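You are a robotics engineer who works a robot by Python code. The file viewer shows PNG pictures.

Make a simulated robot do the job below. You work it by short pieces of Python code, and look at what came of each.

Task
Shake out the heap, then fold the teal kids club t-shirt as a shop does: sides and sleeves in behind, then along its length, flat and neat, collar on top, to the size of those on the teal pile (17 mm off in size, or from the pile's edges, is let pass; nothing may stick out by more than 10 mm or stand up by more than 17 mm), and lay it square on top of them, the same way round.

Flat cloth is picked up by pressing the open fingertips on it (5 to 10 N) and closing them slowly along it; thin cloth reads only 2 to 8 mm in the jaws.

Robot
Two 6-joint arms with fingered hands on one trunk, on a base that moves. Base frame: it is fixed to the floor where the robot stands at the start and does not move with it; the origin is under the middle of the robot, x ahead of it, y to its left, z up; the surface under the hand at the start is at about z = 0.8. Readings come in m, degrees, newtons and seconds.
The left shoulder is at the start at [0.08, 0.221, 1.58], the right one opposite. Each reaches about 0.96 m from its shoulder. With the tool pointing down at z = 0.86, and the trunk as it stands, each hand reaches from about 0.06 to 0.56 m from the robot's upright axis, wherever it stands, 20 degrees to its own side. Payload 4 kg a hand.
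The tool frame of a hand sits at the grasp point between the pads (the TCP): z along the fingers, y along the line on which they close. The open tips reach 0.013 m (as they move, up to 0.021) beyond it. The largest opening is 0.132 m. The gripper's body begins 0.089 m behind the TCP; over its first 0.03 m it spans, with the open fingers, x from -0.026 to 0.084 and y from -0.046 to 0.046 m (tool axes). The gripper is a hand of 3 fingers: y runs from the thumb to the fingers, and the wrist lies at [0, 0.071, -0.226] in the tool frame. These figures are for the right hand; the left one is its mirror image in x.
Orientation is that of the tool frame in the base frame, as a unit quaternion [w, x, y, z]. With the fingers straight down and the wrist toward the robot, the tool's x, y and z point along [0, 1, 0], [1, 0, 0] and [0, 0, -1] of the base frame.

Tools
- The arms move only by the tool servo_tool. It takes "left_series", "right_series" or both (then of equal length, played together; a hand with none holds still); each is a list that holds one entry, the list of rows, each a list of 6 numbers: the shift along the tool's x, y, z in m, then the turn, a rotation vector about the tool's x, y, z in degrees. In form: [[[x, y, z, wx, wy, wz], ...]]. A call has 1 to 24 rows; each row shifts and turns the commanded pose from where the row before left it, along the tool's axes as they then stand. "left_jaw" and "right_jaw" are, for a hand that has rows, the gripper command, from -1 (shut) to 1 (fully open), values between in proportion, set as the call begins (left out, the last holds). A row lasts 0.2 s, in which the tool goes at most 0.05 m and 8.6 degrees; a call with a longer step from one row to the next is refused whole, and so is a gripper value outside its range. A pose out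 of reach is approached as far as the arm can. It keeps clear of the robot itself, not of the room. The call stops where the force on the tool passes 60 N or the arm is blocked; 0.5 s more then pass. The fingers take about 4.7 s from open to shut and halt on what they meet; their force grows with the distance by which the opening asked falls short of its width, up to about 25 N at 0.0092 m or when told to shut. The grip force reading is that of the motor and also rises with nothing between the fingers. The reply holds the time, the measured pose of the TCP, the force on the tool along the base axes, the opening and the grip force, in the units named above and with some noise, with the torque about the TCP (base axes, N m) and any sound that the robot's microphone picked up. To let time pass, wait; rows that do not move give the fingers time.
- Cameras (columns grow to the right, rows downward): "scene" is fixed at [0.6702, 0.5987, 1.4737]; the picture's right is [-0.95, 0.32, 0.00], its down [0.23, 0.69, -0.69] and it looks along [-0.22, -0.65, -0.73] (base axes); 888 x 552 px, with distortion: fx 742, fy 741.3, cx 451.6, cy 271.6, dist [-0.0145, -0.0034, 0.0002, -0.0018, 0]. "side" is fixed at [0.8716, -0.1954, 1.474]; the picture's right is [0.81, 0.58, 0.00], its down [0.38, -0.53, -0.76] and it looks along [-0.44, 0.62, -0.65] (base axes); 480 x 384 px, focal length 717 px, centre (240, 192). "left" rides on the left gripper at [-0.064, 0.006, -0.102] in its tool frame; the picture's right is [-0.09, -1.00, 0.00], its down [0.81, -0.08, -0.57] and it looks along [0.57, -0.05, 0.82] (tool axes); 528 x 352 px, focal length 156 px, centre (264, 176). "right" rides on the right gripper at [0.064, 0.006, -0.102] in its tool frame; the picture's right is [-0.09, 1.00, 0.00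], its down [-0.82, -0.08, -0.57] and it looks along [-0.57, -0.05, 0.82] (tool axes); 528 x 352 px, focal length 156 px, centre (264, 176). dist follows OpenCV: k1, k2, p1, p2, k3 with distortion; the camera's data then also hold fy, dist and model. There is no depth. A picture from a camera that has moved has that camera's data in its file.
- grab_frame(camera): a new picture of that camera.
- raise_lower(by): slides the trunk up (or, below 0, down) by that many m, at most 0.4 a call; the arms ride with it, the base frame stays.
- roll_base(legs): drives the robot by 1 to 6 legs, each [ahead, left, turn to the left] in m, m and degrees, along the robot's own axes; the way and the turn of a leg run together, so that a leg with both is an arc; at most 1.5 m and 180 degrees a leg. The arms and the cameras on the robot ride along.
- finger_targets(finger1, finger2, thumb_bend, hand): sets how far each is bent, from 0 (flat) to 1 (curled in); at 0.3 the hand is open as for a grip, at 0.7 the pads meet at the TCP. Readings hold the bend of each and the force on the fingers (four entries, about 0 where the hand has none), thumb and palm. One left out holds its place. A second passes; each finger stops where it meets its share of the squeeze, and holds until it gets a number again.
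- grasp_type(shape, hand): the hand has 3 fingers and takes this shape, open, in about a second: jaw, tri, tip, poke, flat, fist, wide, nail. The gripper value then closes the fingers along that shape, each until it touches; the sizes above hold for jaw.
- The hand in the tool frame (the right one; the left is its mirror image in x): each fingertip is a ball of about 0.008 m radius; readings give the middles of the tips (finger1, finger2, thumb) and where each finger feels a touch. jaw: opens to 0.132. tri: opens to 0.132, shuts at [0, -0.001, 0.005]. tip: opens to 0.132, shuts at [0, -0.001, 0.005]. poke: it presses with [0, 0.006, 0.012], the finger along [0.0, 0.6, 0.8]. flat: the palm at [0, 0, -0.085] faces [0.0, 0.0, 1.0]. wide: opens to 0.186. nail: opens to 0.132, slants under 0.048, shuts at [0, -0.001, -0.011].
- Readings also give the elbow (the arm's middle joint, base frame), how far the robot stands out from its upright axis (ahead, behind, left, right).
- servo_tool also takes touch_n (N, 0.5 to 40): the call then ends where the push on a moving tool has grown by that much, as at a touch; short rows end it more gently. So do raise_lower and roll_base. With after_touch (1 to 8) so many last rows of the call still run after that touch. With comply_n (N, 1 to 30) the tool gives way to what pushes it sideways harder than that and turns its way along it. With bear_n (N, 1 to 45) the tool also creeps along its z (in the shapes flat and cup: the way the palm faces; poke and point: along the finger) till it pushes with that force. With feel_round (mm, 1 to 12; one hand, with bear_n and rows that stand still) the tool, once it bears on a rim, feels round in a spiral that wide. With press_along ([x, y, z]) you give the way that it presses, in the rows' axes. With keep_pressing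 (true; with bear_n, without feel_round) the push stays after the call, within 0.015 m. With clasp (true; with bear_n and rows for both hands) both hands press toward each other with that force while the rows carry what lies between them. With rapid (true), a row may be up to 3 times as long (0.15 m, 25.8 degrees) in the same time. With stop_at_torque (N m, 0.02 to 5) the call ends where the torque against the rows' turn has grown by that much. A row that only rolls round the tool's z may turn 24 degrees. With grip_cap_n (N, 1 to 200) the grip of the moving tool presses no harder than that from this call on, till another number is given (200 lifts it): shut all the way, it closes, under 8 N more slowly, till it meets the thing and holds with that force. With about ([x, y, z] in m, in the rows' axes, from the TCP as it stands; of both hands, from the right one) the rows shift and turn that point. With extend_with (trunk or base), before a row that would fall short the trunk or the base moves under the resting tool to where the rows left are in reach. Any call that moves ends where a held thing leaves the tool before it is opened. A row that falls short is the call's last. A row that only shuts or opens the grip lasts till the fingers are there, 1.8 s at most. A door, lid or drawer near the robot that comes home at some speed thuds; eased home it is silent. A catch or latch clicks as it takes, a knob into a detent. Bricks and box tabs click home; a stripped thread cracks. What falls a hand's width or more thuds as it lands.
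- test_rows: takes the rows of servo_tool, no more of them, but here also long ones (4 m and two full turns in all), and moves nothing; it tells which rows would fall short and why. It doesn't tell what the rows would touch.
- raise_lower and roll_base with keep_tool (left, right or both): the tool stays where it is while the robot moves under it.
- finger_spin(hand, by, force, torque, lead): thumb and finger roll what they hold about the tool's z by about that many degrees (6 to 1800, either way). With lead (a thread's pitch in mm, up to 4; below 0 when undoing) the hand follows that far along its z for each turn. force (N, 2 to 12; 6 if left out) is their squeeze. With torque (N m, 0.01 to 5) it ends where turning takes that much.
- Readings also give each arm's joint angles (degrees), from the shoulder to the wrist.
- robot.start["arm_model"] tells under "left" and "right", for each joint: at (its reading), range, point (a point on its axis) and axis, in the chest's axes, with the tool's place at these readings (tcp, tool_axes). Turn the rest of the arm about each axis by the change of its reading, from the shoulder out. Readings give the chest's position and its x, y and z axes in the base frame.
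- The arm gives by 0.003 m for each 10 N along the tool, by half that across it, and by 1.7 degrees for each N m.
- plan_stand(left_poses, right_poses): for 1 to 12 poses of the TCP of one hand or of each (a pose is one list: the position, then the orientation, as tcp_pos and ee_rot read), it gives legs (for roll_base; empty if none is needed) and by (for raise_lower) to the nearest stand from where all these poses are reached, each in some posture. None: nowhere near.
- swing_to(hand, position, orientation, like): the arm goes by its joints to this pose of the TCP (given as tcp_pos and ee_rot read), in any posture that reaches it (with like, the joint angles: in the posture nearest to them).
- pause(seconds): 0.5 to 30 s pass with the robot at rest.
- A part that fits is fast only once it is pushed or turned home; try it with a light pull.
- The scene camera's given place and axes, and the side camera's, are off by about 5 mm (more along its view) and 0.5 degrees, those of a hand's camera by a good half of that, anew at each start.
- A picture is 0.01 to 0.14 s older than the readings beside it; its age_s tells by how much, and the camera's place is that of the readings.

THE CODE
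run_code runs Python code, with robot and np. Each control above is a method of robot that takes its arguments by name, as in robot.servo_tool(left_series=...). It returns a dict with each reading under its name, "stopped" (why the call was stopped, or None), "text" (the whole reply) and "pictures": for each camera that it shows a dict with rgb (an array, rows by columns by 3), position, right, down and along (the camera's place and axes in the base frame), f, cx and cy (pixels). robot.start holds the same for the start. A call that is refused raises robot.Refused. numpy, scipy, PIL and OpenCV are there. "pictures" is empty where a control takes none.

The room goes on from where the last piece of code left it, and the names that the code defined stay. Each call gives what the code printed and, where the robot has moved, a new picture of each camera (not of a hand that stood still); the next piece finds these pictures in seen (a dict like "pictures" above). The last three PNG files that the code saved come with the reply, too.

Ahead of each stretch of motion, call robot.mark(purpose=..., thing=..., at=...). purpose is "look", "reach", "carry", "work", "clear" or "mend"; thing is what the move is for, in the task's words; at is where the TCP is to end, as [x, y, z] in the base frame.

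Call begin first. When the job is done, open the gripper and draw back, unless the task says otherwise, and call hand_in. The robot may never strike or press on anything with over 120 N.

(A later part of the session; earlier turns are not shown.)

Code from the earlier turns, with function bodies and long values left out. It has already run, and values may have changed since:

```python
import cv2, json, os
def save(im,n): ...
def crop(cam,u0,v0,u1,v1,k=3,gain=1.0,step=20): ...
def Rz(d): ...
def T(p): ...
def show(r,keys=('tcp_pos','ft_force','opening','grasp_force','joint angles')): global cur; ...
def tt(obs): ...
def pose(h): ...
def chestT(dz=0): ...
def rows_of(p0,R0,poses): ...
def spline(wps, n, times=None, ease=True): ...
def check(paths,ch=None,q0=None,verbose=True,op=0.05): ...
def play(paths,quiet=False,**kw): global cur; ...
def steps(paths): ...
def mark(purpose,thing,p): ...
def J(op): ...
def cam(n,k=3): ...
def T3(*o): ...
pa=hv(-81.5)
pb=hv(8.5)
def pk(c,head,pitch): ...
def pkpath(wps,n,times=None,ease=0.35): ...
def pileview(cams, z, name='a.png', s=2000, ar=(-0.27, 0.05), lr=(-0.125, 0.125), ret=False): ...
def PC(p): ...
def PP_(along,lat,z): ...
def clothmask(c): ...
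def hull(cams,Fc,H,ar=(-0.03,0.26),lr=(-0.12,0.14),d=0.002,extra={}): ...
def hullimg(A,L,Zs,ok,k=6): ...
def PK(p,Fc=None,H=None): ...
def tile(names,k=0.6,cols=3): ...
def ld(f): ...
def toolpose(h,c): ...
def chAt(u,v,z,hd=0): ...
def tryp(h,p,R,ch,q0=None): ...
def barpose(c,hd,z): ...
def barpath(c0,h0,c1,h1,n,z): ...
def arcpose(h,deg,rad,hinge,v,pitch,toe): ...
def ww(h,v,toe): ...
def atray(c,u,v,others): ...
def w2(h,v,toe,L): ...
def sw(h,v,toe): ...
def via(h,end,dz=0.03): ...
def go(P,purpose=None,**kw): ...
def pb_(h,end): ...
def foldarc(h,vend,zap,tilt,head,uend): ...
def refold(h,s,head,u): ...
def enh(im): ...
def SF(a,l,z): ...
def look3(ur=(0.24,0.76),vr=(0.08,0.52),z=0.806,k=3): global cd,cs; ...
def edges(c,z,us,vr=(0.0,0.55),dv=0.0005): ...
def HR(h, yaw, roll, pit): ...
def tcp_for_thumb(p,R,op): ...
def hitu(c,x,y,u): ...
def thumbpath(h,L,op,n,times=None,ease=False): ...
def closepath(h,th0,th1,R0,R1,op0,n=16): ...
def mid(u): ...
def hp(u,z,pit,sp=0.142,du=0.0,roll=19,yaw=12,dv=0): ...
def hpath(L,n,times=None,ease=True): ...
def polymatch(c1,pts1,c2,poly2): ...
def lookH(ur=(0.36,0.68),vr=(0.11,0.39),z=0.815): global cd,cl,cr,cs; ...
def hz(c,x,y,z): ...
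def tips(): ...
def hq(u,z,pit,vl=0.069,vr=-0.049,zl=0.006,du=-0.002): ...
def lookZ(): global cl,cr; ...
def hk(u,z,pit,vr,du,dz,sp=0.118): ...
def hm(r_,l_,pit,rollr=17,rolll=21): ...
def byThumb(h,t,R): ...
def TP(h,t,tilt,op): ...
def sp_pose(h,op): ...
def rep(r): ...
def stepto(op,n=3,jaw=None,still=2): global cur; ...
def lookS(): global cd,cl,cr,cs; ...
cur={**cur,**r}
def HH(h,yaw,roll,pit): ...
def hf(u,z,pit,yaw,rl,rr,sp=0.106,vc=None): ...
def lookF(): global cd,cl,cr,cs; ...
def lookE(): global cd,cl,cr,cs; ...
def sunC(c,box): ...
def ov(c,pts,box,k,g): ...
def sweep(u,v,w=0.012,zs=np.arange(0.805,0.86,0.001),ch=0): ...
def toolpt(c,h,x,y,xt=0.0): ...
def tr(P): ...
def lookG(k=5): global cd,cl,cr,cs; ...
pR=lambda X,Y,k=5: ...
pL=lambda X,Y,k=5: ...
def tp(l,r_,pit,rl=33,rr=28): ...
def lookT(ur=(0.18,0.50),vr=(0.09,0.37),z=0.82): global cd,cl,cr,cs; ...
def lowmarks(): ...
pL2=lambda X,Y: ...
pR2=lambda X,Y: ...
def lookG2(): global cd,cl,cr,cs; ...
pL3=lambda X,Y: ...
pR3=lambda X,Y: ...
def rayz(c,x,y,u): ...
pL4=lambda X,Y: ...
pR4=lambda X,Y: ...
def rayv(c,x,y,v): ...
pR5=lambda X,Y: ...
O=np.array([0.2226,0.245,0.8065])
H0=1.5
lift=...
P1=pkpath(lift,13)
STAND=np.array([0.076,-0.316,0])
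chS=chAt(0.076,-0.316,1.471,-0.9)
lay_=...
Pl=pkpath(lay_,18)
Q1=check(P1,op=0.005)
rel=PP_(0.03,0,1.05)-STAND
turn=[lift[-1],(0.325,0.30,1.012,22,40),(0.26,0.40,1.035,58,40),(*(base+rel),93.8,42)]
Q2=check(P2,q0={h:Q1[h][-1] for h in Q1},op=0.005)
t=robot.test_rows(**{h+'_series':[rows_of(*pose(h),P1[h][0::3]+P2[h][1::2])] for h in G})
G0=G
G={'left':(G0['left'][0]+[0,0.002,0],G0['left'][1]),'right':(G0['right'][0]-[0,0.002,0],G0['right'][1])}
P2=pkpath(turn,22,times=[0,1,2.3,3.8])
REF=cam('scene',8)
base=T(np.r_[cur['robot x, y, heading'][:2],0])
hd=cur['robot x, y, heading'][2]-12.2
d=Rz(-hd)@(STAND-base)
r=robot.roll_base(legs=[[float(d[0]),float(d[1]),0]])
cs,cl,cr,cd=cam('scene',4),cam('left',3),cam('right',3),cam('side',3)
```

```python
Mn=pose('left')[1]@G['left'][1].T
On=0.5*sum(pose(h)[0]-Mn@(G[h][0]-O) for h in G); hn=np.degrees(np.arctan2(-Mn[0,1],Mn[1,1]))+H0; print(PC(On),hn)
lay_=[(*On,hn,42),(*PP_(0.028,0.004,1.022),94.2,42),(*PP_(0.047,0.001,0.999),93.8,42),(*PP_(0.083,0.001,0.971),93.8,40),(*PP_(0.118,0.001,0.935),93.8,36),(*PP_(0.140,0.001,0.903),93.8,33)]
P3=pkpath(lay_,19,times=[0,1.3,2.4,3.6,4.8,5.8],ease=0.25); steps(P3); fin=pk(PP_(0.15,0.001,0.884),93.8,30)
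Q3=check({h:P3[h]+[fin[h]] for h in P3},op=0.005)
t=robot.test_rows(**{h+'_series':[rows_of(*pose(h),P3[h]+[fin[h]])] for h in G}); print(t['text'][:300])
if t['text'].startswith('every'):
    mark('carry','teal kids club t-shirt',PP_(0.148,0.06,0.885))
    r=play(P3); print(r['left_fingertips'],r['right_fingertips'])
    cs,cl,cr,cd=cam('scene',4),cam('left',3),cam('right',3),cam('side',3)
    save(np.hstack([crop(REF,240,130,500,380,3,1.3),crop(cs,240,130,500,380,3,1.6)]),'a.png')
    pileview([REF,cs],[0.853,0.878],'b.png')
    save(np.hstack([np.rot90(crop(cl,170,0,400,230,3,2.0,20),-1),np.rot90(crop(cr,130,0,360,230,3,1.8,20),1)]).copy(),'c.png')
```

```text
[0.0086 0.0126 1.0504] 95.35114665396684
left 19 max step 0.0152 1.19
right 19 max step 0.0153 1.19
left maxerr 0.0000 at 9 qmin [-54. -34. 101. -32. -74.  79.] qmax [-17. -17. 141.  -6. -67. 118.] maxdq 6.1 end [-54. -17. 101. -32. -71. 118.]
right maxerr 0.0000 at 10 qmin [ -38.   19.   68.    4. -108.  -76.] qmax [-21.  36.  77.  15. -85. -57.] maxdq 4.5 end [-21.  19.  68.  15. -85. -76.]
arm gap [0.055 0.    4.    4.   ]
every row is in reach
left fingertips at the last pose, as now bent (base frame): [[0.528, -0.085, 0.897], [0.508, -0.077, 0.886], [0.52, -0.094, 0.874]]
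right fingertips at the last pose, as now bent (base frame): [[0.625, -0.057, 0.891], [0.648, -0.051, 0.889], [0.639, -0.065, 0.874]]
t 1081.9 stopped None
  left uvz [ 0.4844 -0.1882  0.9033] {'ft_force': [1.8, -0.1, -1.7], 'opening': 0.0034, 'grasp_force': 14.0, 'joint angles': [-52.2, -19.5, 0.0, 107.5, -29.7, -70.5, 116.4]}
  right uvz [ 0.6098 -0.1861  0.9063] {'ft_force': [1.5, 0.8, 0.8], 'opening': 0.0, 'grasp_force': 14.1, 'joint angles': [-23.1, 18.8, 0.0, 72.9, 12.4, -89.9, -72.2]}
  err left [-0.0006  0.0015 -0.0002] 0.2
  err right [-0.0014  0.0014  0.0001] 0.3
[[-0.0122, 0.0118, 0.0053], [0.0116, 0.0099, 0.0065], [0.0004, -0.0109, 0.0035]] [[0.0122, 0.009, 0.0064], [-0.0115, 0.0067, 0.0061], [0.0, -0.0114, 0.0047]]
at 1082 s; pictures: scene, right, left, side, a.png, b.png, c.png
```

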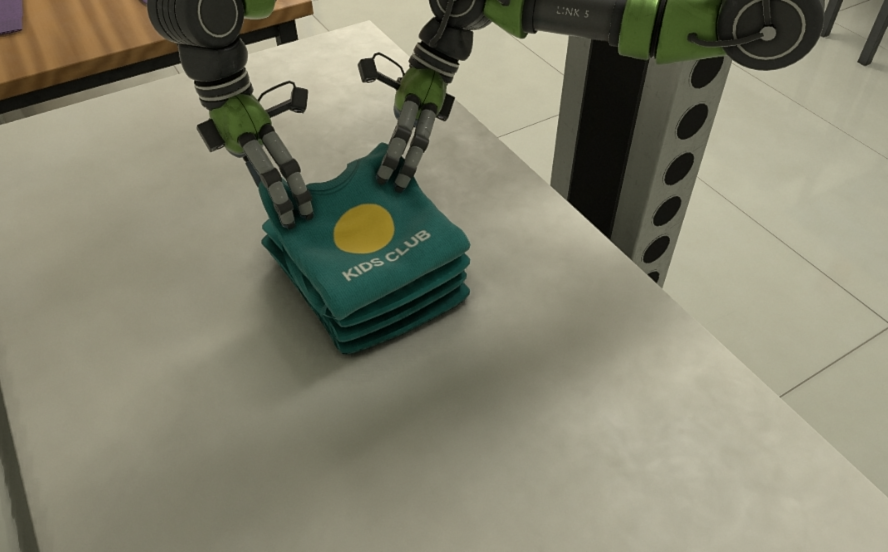

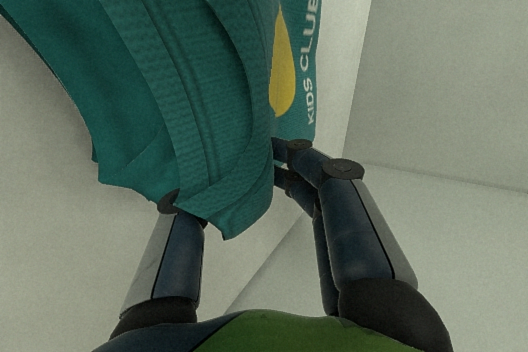

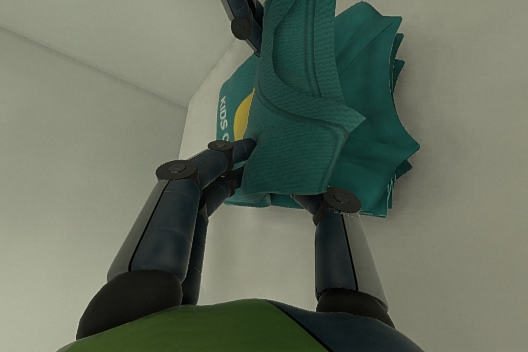

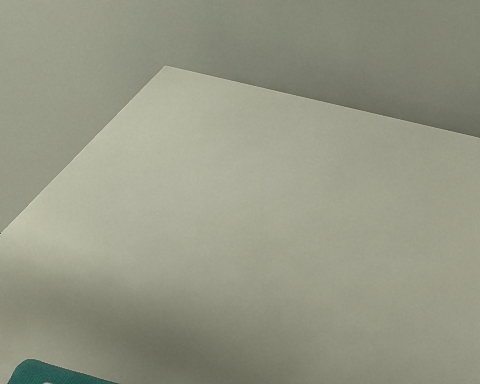

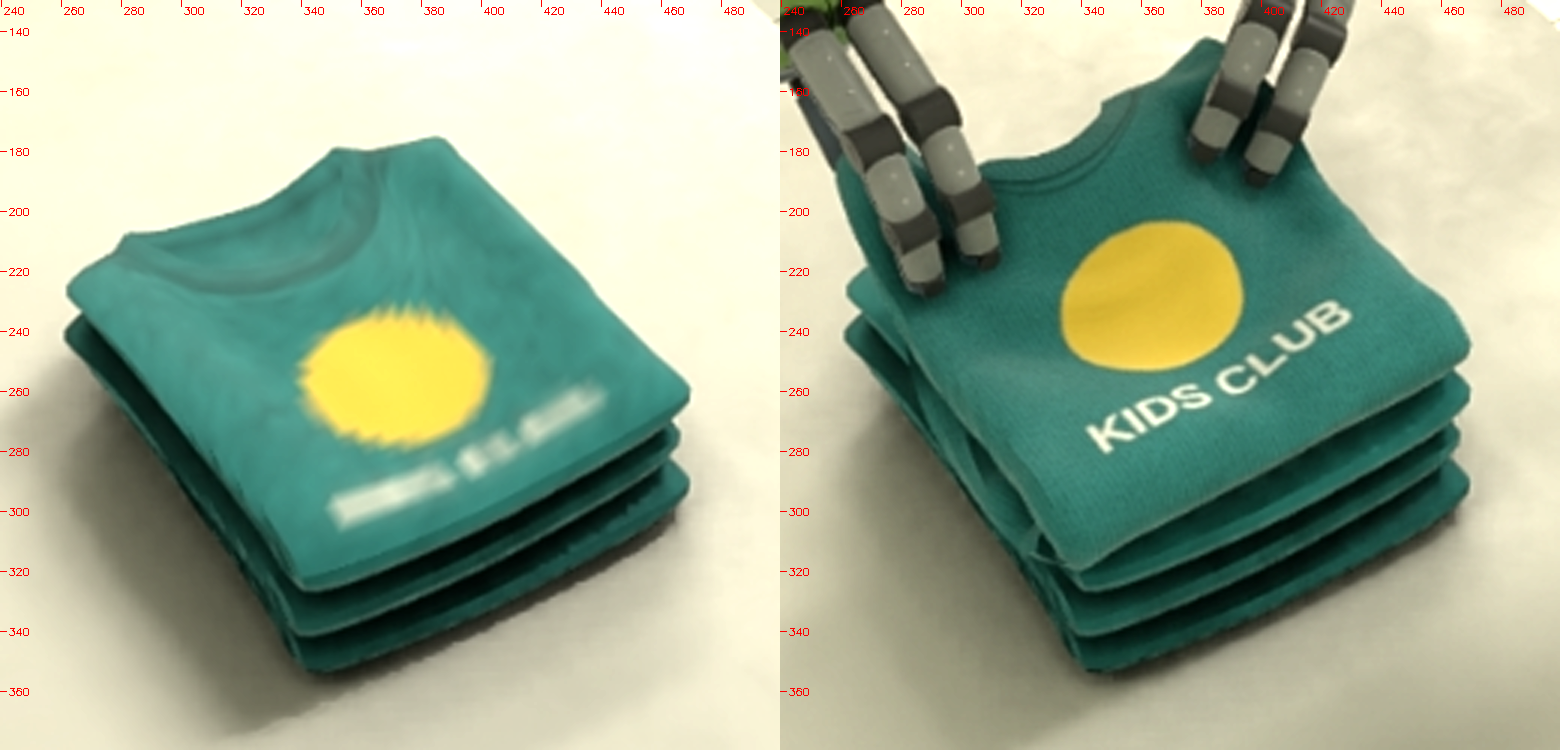

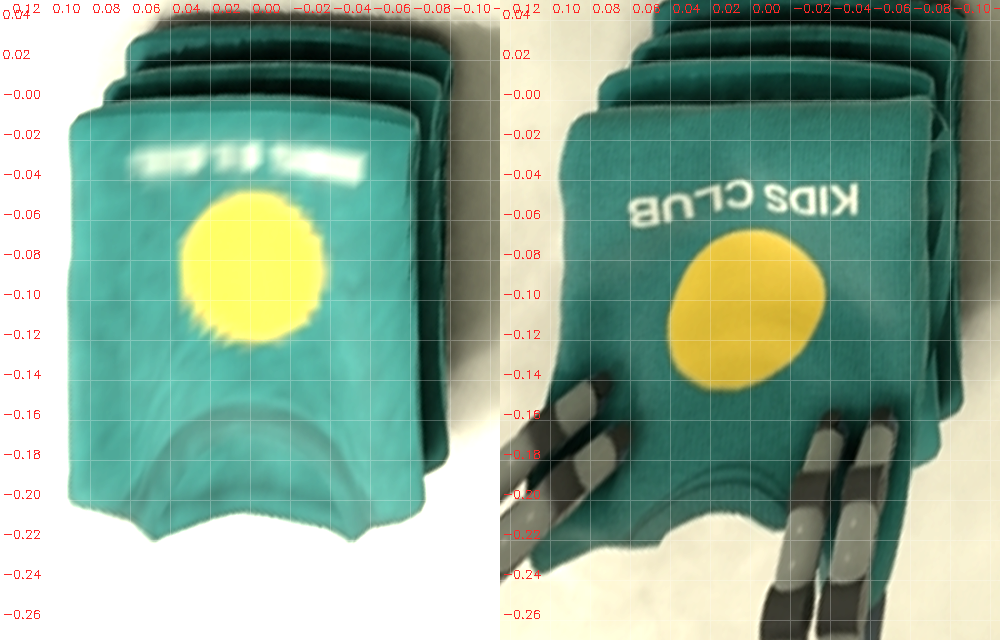

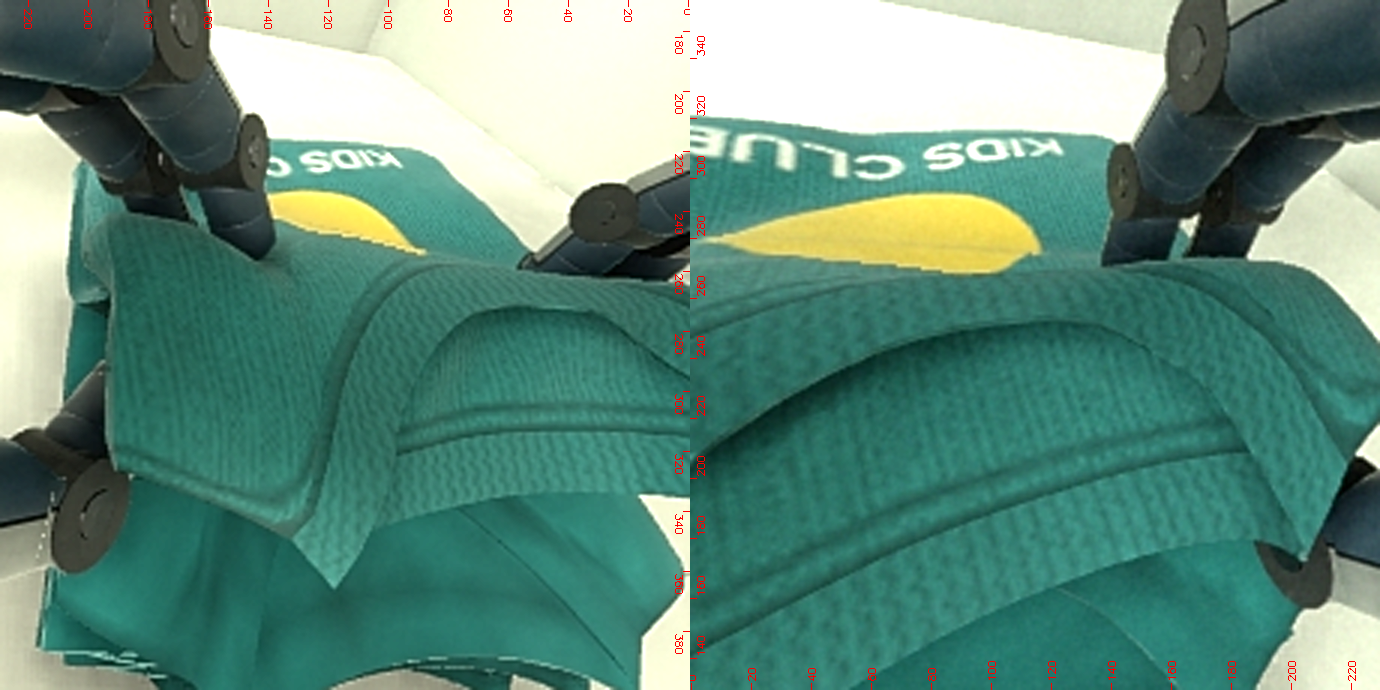

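```python
P4=pkpath([(*PP_(0.140,0.001,0.903),93.8,33),(*PP_(0.1455,0.0,0.894),93.8,30.5),(*PP_(0.148,-0.001,0.8855),93.8,28)],6)
r=go(P4,None); tips()
cs,cl,cr,cd=cam('scene',4),cam('left',3),cam('right',3),cam('side',3)
save(np.hstack([crop(REF,240,130,500,380,3,1.3),crop(cs,240,130,500,380,3,1.6)]),'a.png')
pileview([REF,cs],[0.853,0.878],'b.png')
save(np.hstack([np.rot90(crop(cl,170,0,400,230,3,2.0,20),-1),np.rot90(crop(cr,130,0,360,230,3,1.8,20),1)]).copy(),'c.png')
```

```text
left 6 max step 0.0043 1.07
right 6 max step 0.0044 1.07
left maxerr 0.0000 at 2 qmin [-54. -18. 100. -33. -72. 116.] qmax [-52. -16. 106. -30. -71. 118.] maxdq 1.5 end [-54. -16. 100. -33. -72. 118.]
right maxerr 0.0000 at 0 qmin [-22.  19.  68.  13. -89. -77.] qmax [-20.  19.  71.  18. -84. -73.] maxdq 2.0 end [-20.  19.  68.  18. -84. -77.]
arm gap [0.055 0.    4.    4.   ]
t 1083.5 stopped None
  left uvz [ 0.4841 -0.1992  0.8886] {'ft_force': [2.0, -0.2, 4.4], 'opening': 0.0034, 'grasp_force': 13.7, 'joint angles': [-55.0, -16.1, 0.0, 101.2, -32.7, -73.0, 118.7]}
  right uvz [ 0.6103 -0.196   0.8883] {'ft_force': [1.2, 0.7, 0.9], 'opening': 0.0, 'grasp_force': 14.0, 'joint angles': [-20.2, 18.0, 0.0, 68.8, 17.6, -84.3, -76.9]}
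  err left [ 0.0007 -0.0014  0.0026] 0.7
  err right [ 0.0006 -0.0002  0.0001] 0.1
left [[0.4969, -0.1963, 0.9015], [0.4787, -0.1834, 0.8913], [0.4873, -0.2027, 0.8787]] [0.1, 0.1, 0.0, 0.0, 6.0, 0.0]
right [[0.5971, -0.1872, 0.8929], [0.6215, -0.1857, 0.8904], [0.6101, -0.1982, 0.8762]] [0.1, 0.0, 0.1, 0.0, 0.0, 0.1]
at 1084 s; pictures: scene, right, left, side, a.png, b.png, c.png
```

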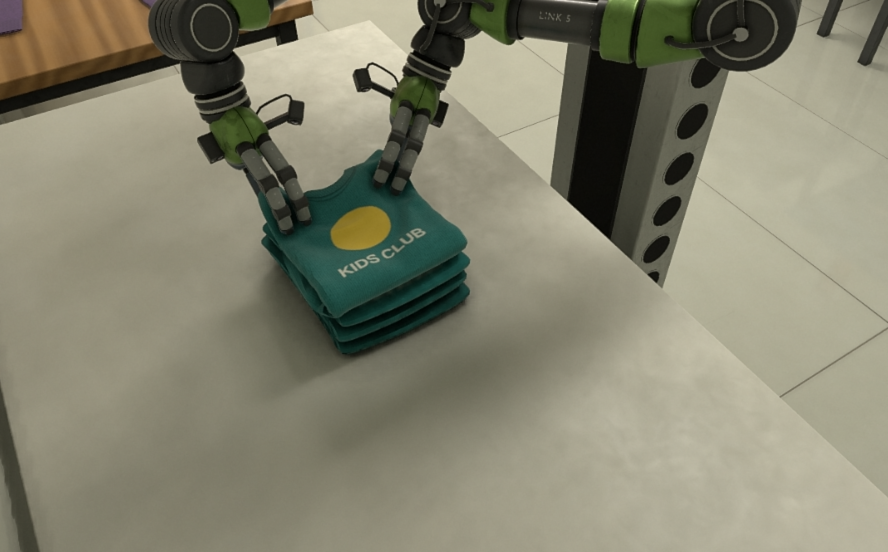

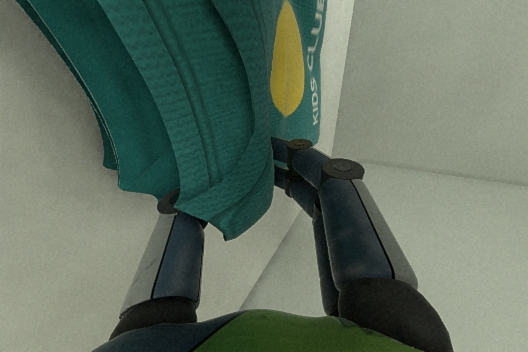

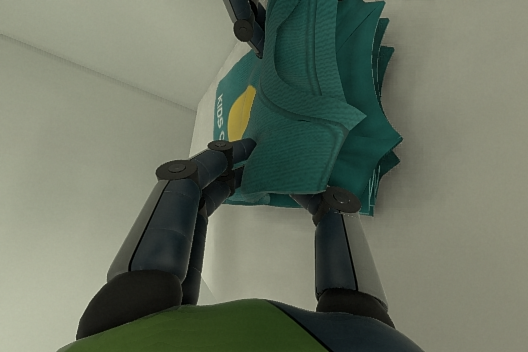

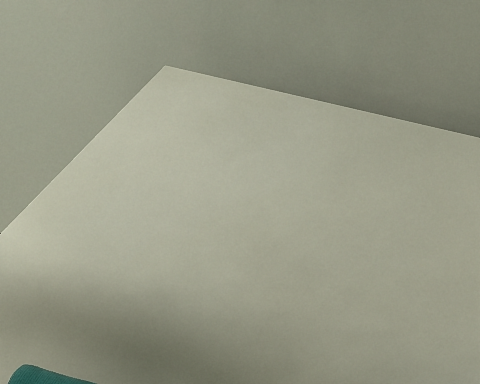

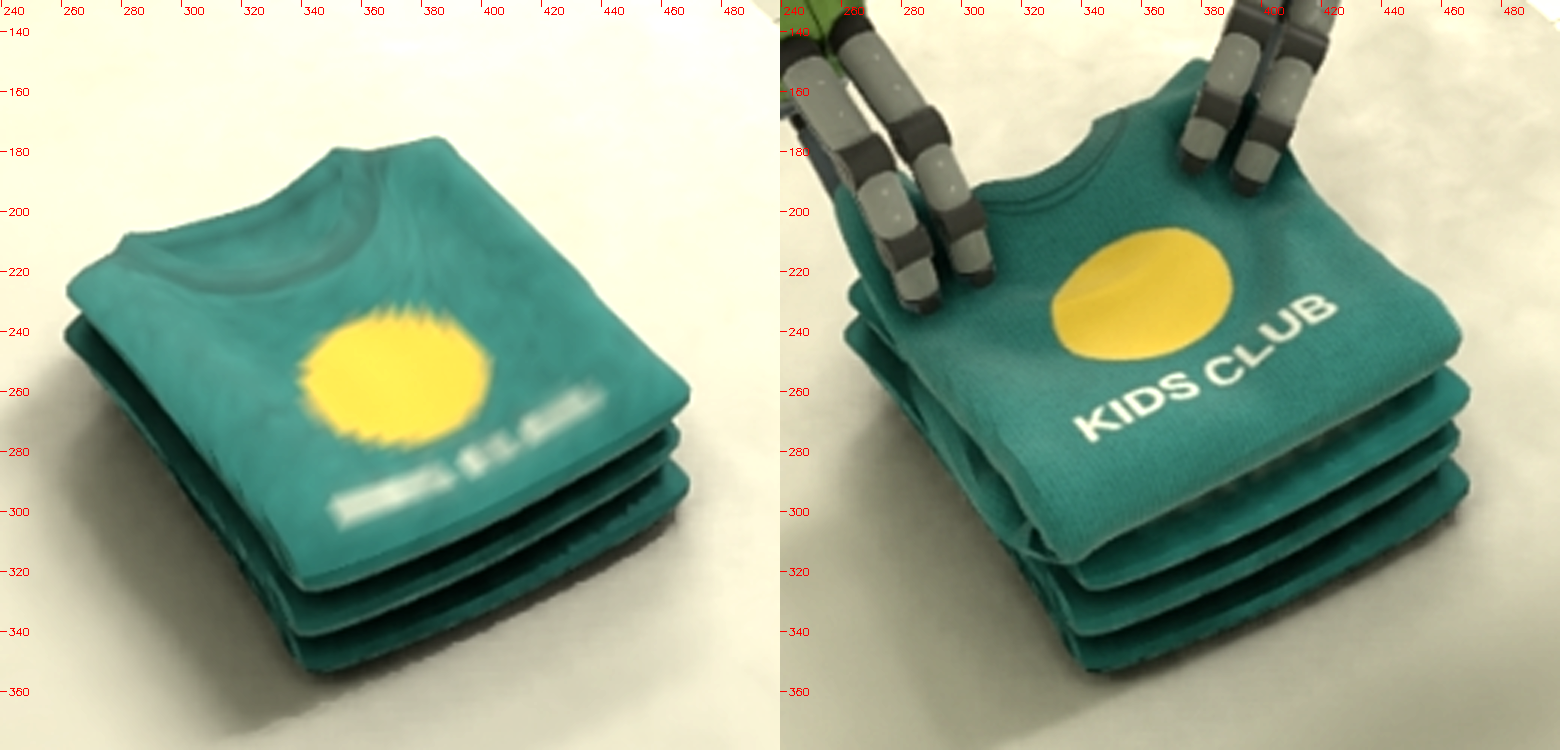

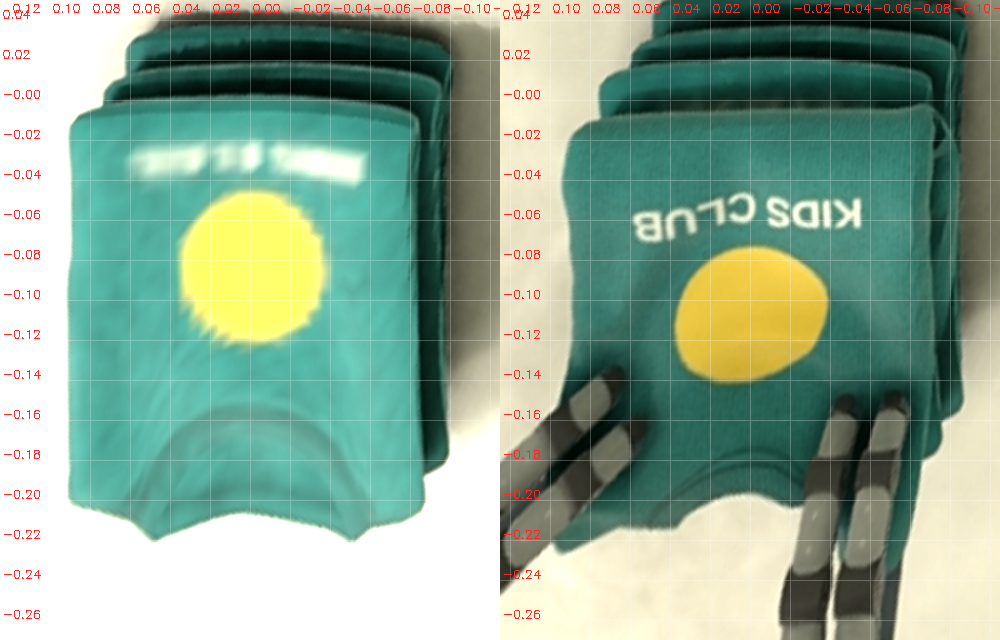

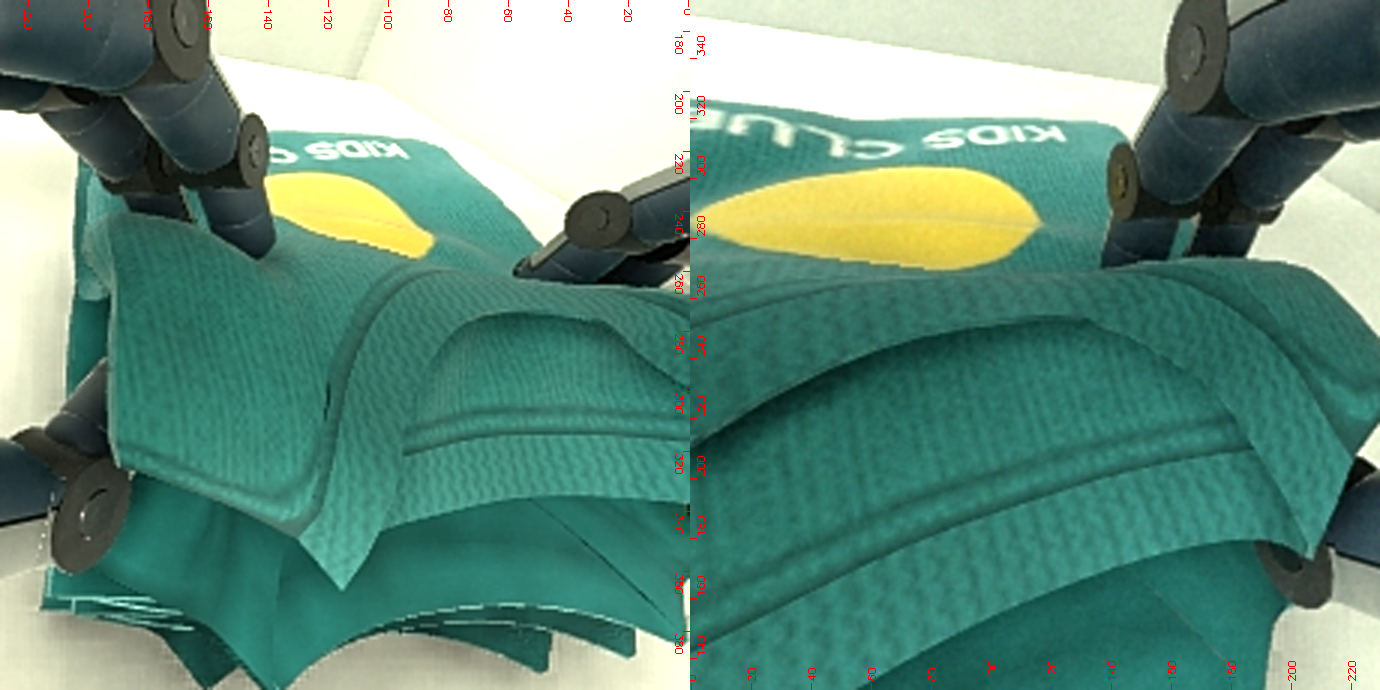

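```python
paths={}
for h,s,up in (('left',-1,0.0155),('right',1,0.010)):
    p,R=pose(h)
    ps=[(p+[0,0,up*f]-pa*0.002*f,R) for f in (0.55,0.88,1,1,1)]
    q=ps[-1][0]
    ps+=spline([(q,R),(q+s*pb*0.035+pa*0.008,R),(q+s*pb*0.06+pa*0.018+[0,0,0.004],R),(q+s*pb*0.075+pa*0.025+[0,0,0.025],R)],10,times=[0,1.7,2.6,3.5],ease=False)
    paths[h]=ps
r=go(paths,'clear',left_jaw=J(0.021),right_jaw=J(0.021)); tips()
cs,cl,cr,cd=cam('scene',6),cam('left',4),cam('right',4),cam('side',3)
save(np.hstack([crop(REF,240,130,500,380,3,1.3),crop(cs,240,130,500,380,3,1.5)]),'a.png')
pileview([REF,cs,cl,cr],[0.853,0.878,0.878,0.878],'b.png',1500)
save(np.hstack([np.rot90(crop(cl,190,0,420,200,4,2.0,20),-1),np.rot90(crop(cr,110,0,340,200,4,1.8,20),1)]).copy(),'c.png')
```

```text
left 15 max step 0.012 0.0
right 15 max step 0.012 0.0
left maxerr 0.0000 at 2 qmin [-71. -18. 103. -34. -87. 116.] qmax [-54. -16. 110. -32. -74. 129.] maxdq 2.4 end [-71. -18. 110. -34. -87. 129.]
right maxerr 0.0000 at 11 qmin [-20.  19.  53.  18. -85. -82.] qmax [-16.  31.  69.  18. -82. -76.] maxdq 2.6 end [-16.  31.  54.  18. -84. -82.]
arm gap [0.056 0.    4.    4.   ]
t 1087.6 stopped None
  left uvz [ 0.4106 -0.226   0.9265] {'ft_force': [1.7, -0.3, -1.8], 'opening': 0.0203, 'grasp_force': 0.1, 'joint angles': [-72.1, -18.2, 0.0, 109.1, -34.4, -87.6, 129.8]}
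  right uvz [ 0.6866 -0.2145  0.9236] {'ft_force': [1.2, 0.3, 0.8], 'opening': 0.0221, 'grasp_force': 0.1, 'joint angles': [-15.6, 29.6, 0.0, 56.9, 17.7, -85.4, -81.4]}
  err left [-0.0002  0.0011 -0.0026] 0.5
  err right [-0.     -0.0005  0.0003] 0.0
left [[0.4218, -0.2193, 0.9442], [0.4056, -0.2062, 0.9341], [0.4143, -0.2351, 0.9082]] [0.0, 0.1, 0.0, 0.0, 0.0, 0.0]
right [[0.6735, -0.2009, 0.9378], [0.6984, -0.1987, 0.9349], [0.6865, -0.2213, 0.9044]] [0.0, 0.1, 0.0, 0.0, 0.0, 0.0]
at 1088 s; pictures: scene, right, left, side, a.png, b.png, c.png
```

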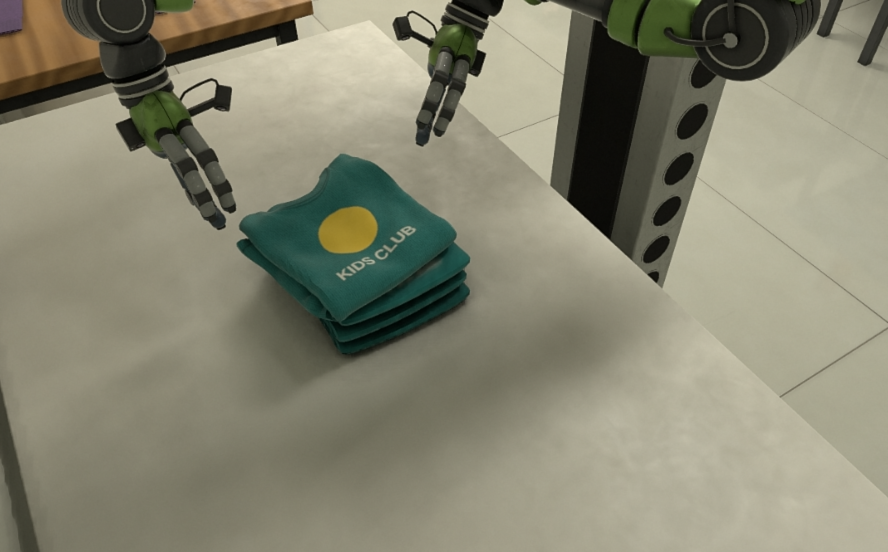

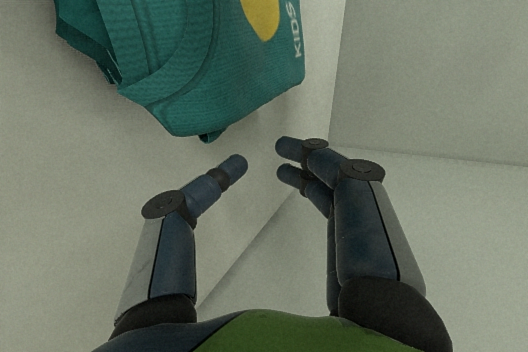

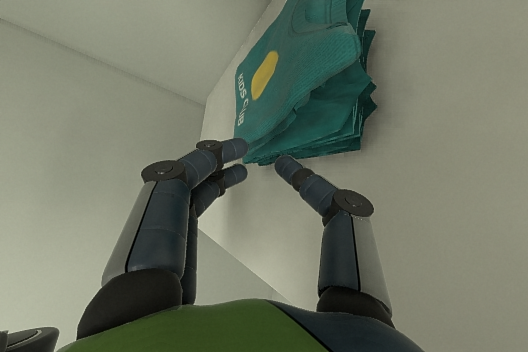

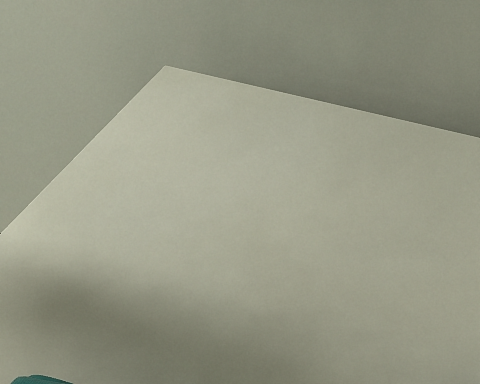

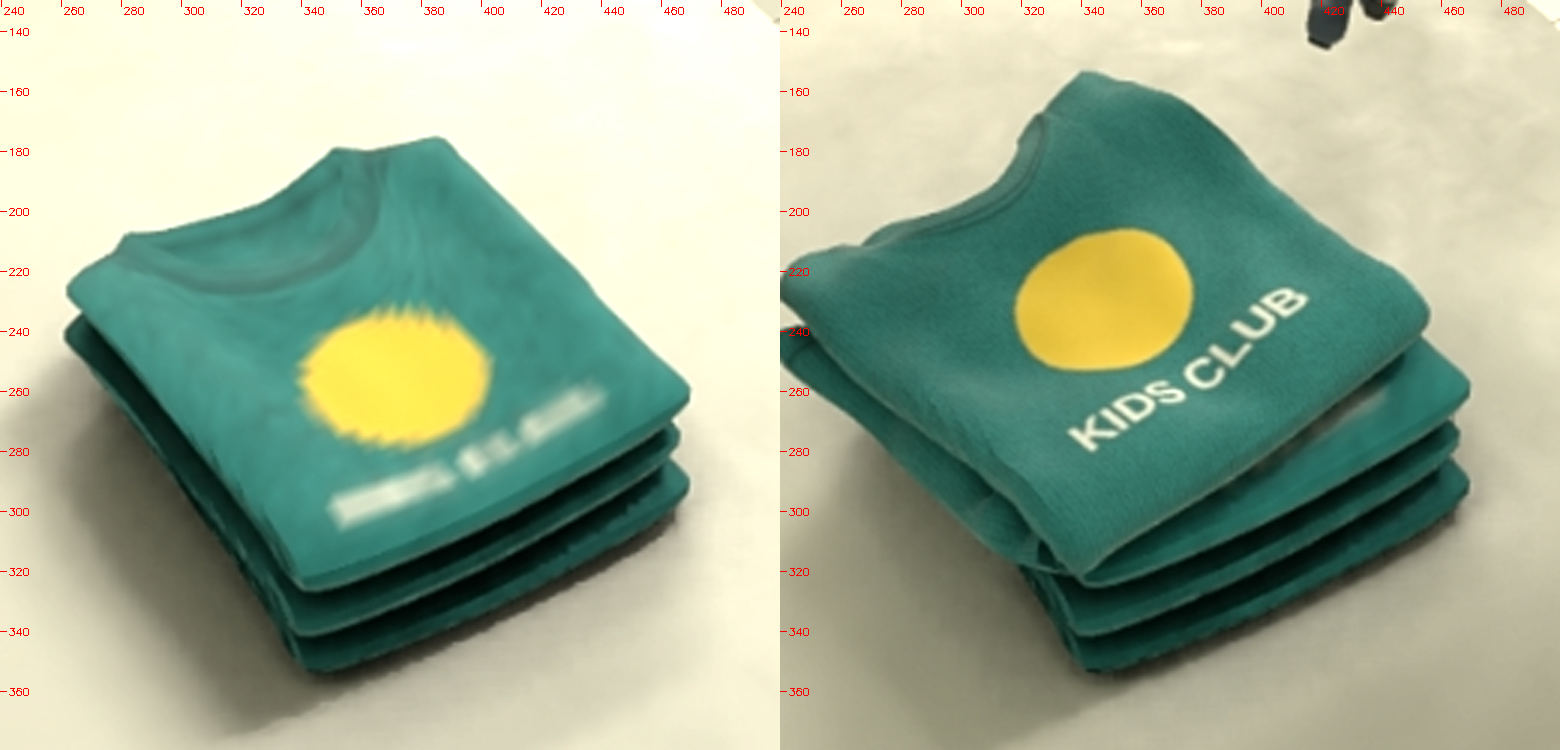

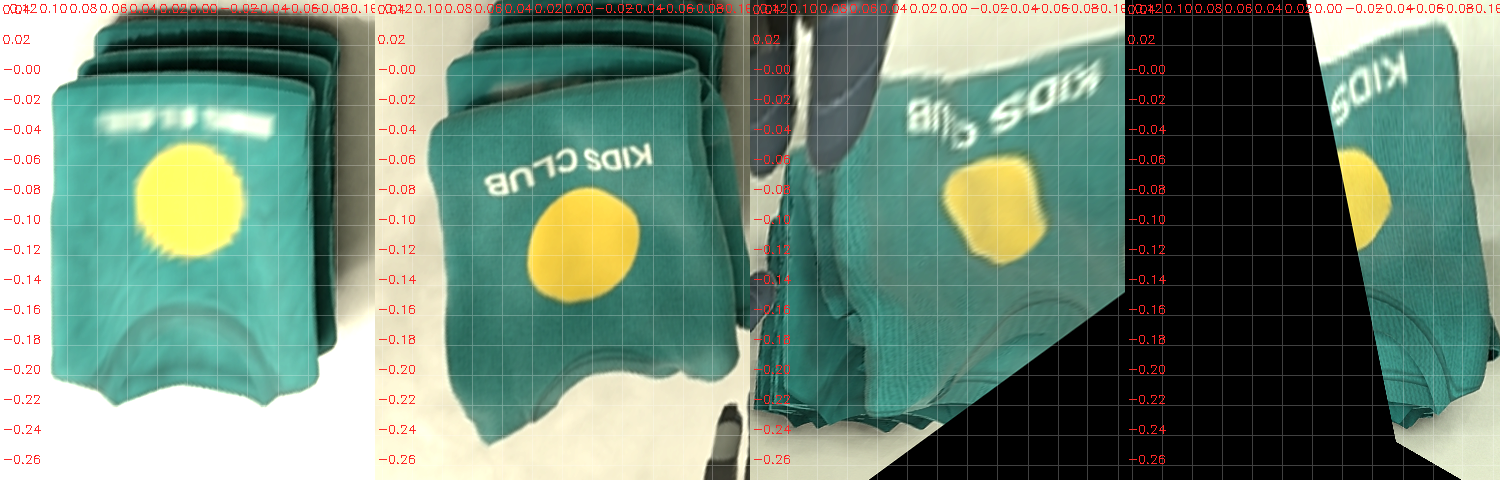

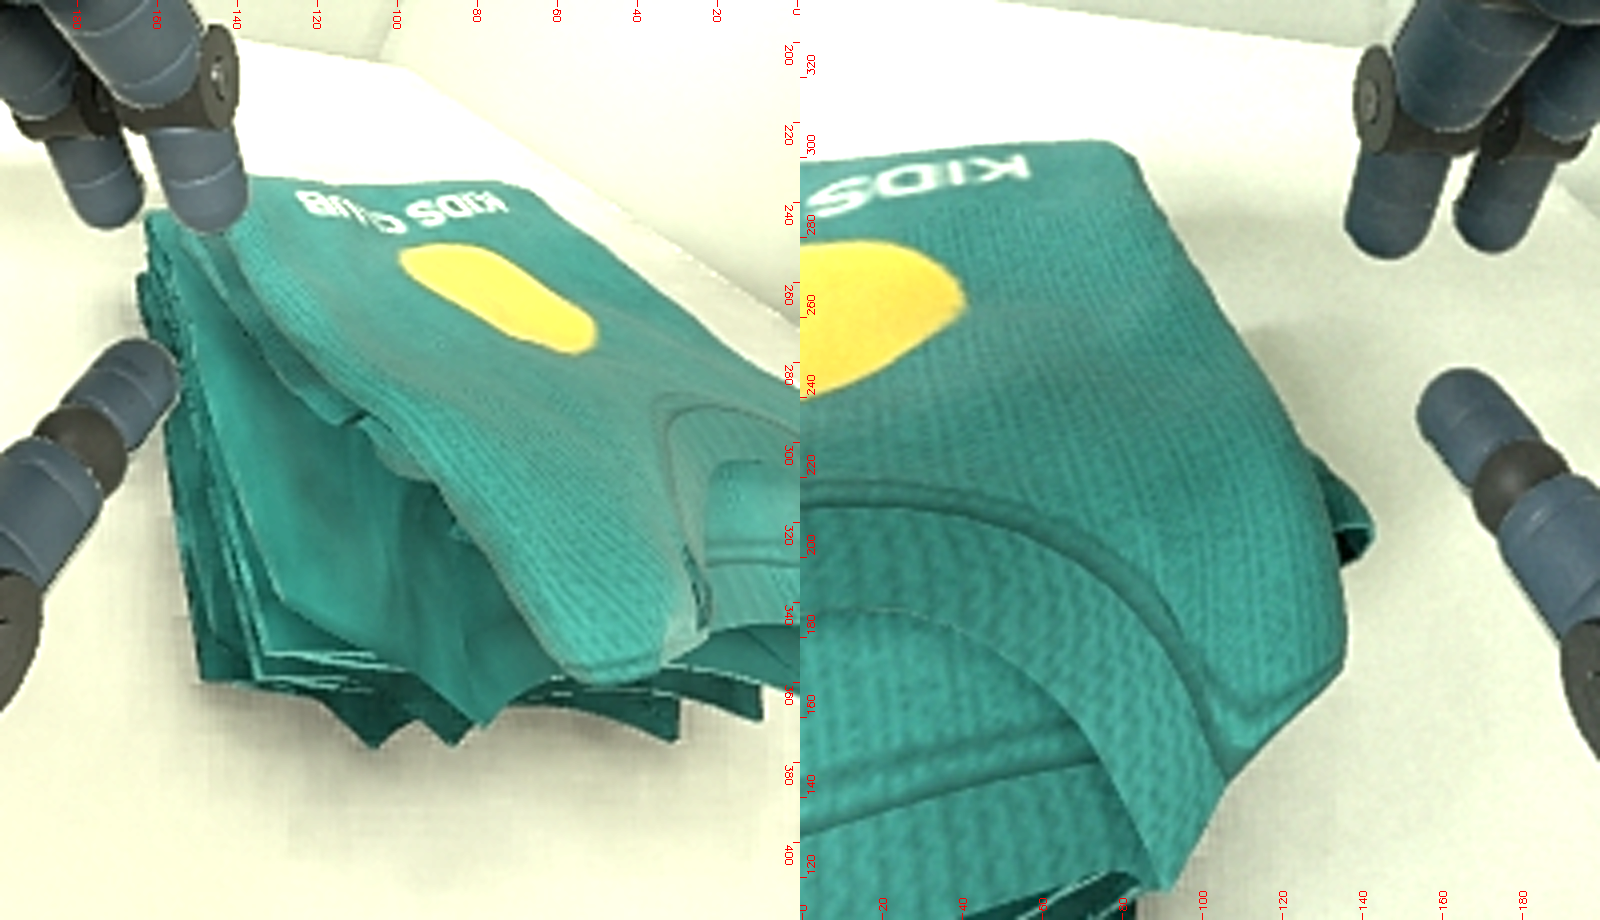

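```python
def P3_(*o):
    P,e=tt(o); return PC(P),[round(float(np.linalg.norm(a)),1) for a in e]
save(crop(cs,220,140,480,340,5,1.6,10),'a.png')
save(crop(cr,90,0,320,155,6,1.9,10),'b.png')
save(crop(cl,220,0,390,175,6,2.0,10),'c.png')
for c in (cl,cr): print(PC(T(c['position'])))
```

```text
[ 0.2659 -0.1677  0.9916]
[0.2607 0.0857 0.9871]
at 1088 s; pictures: a.png, b.png, c.png
```

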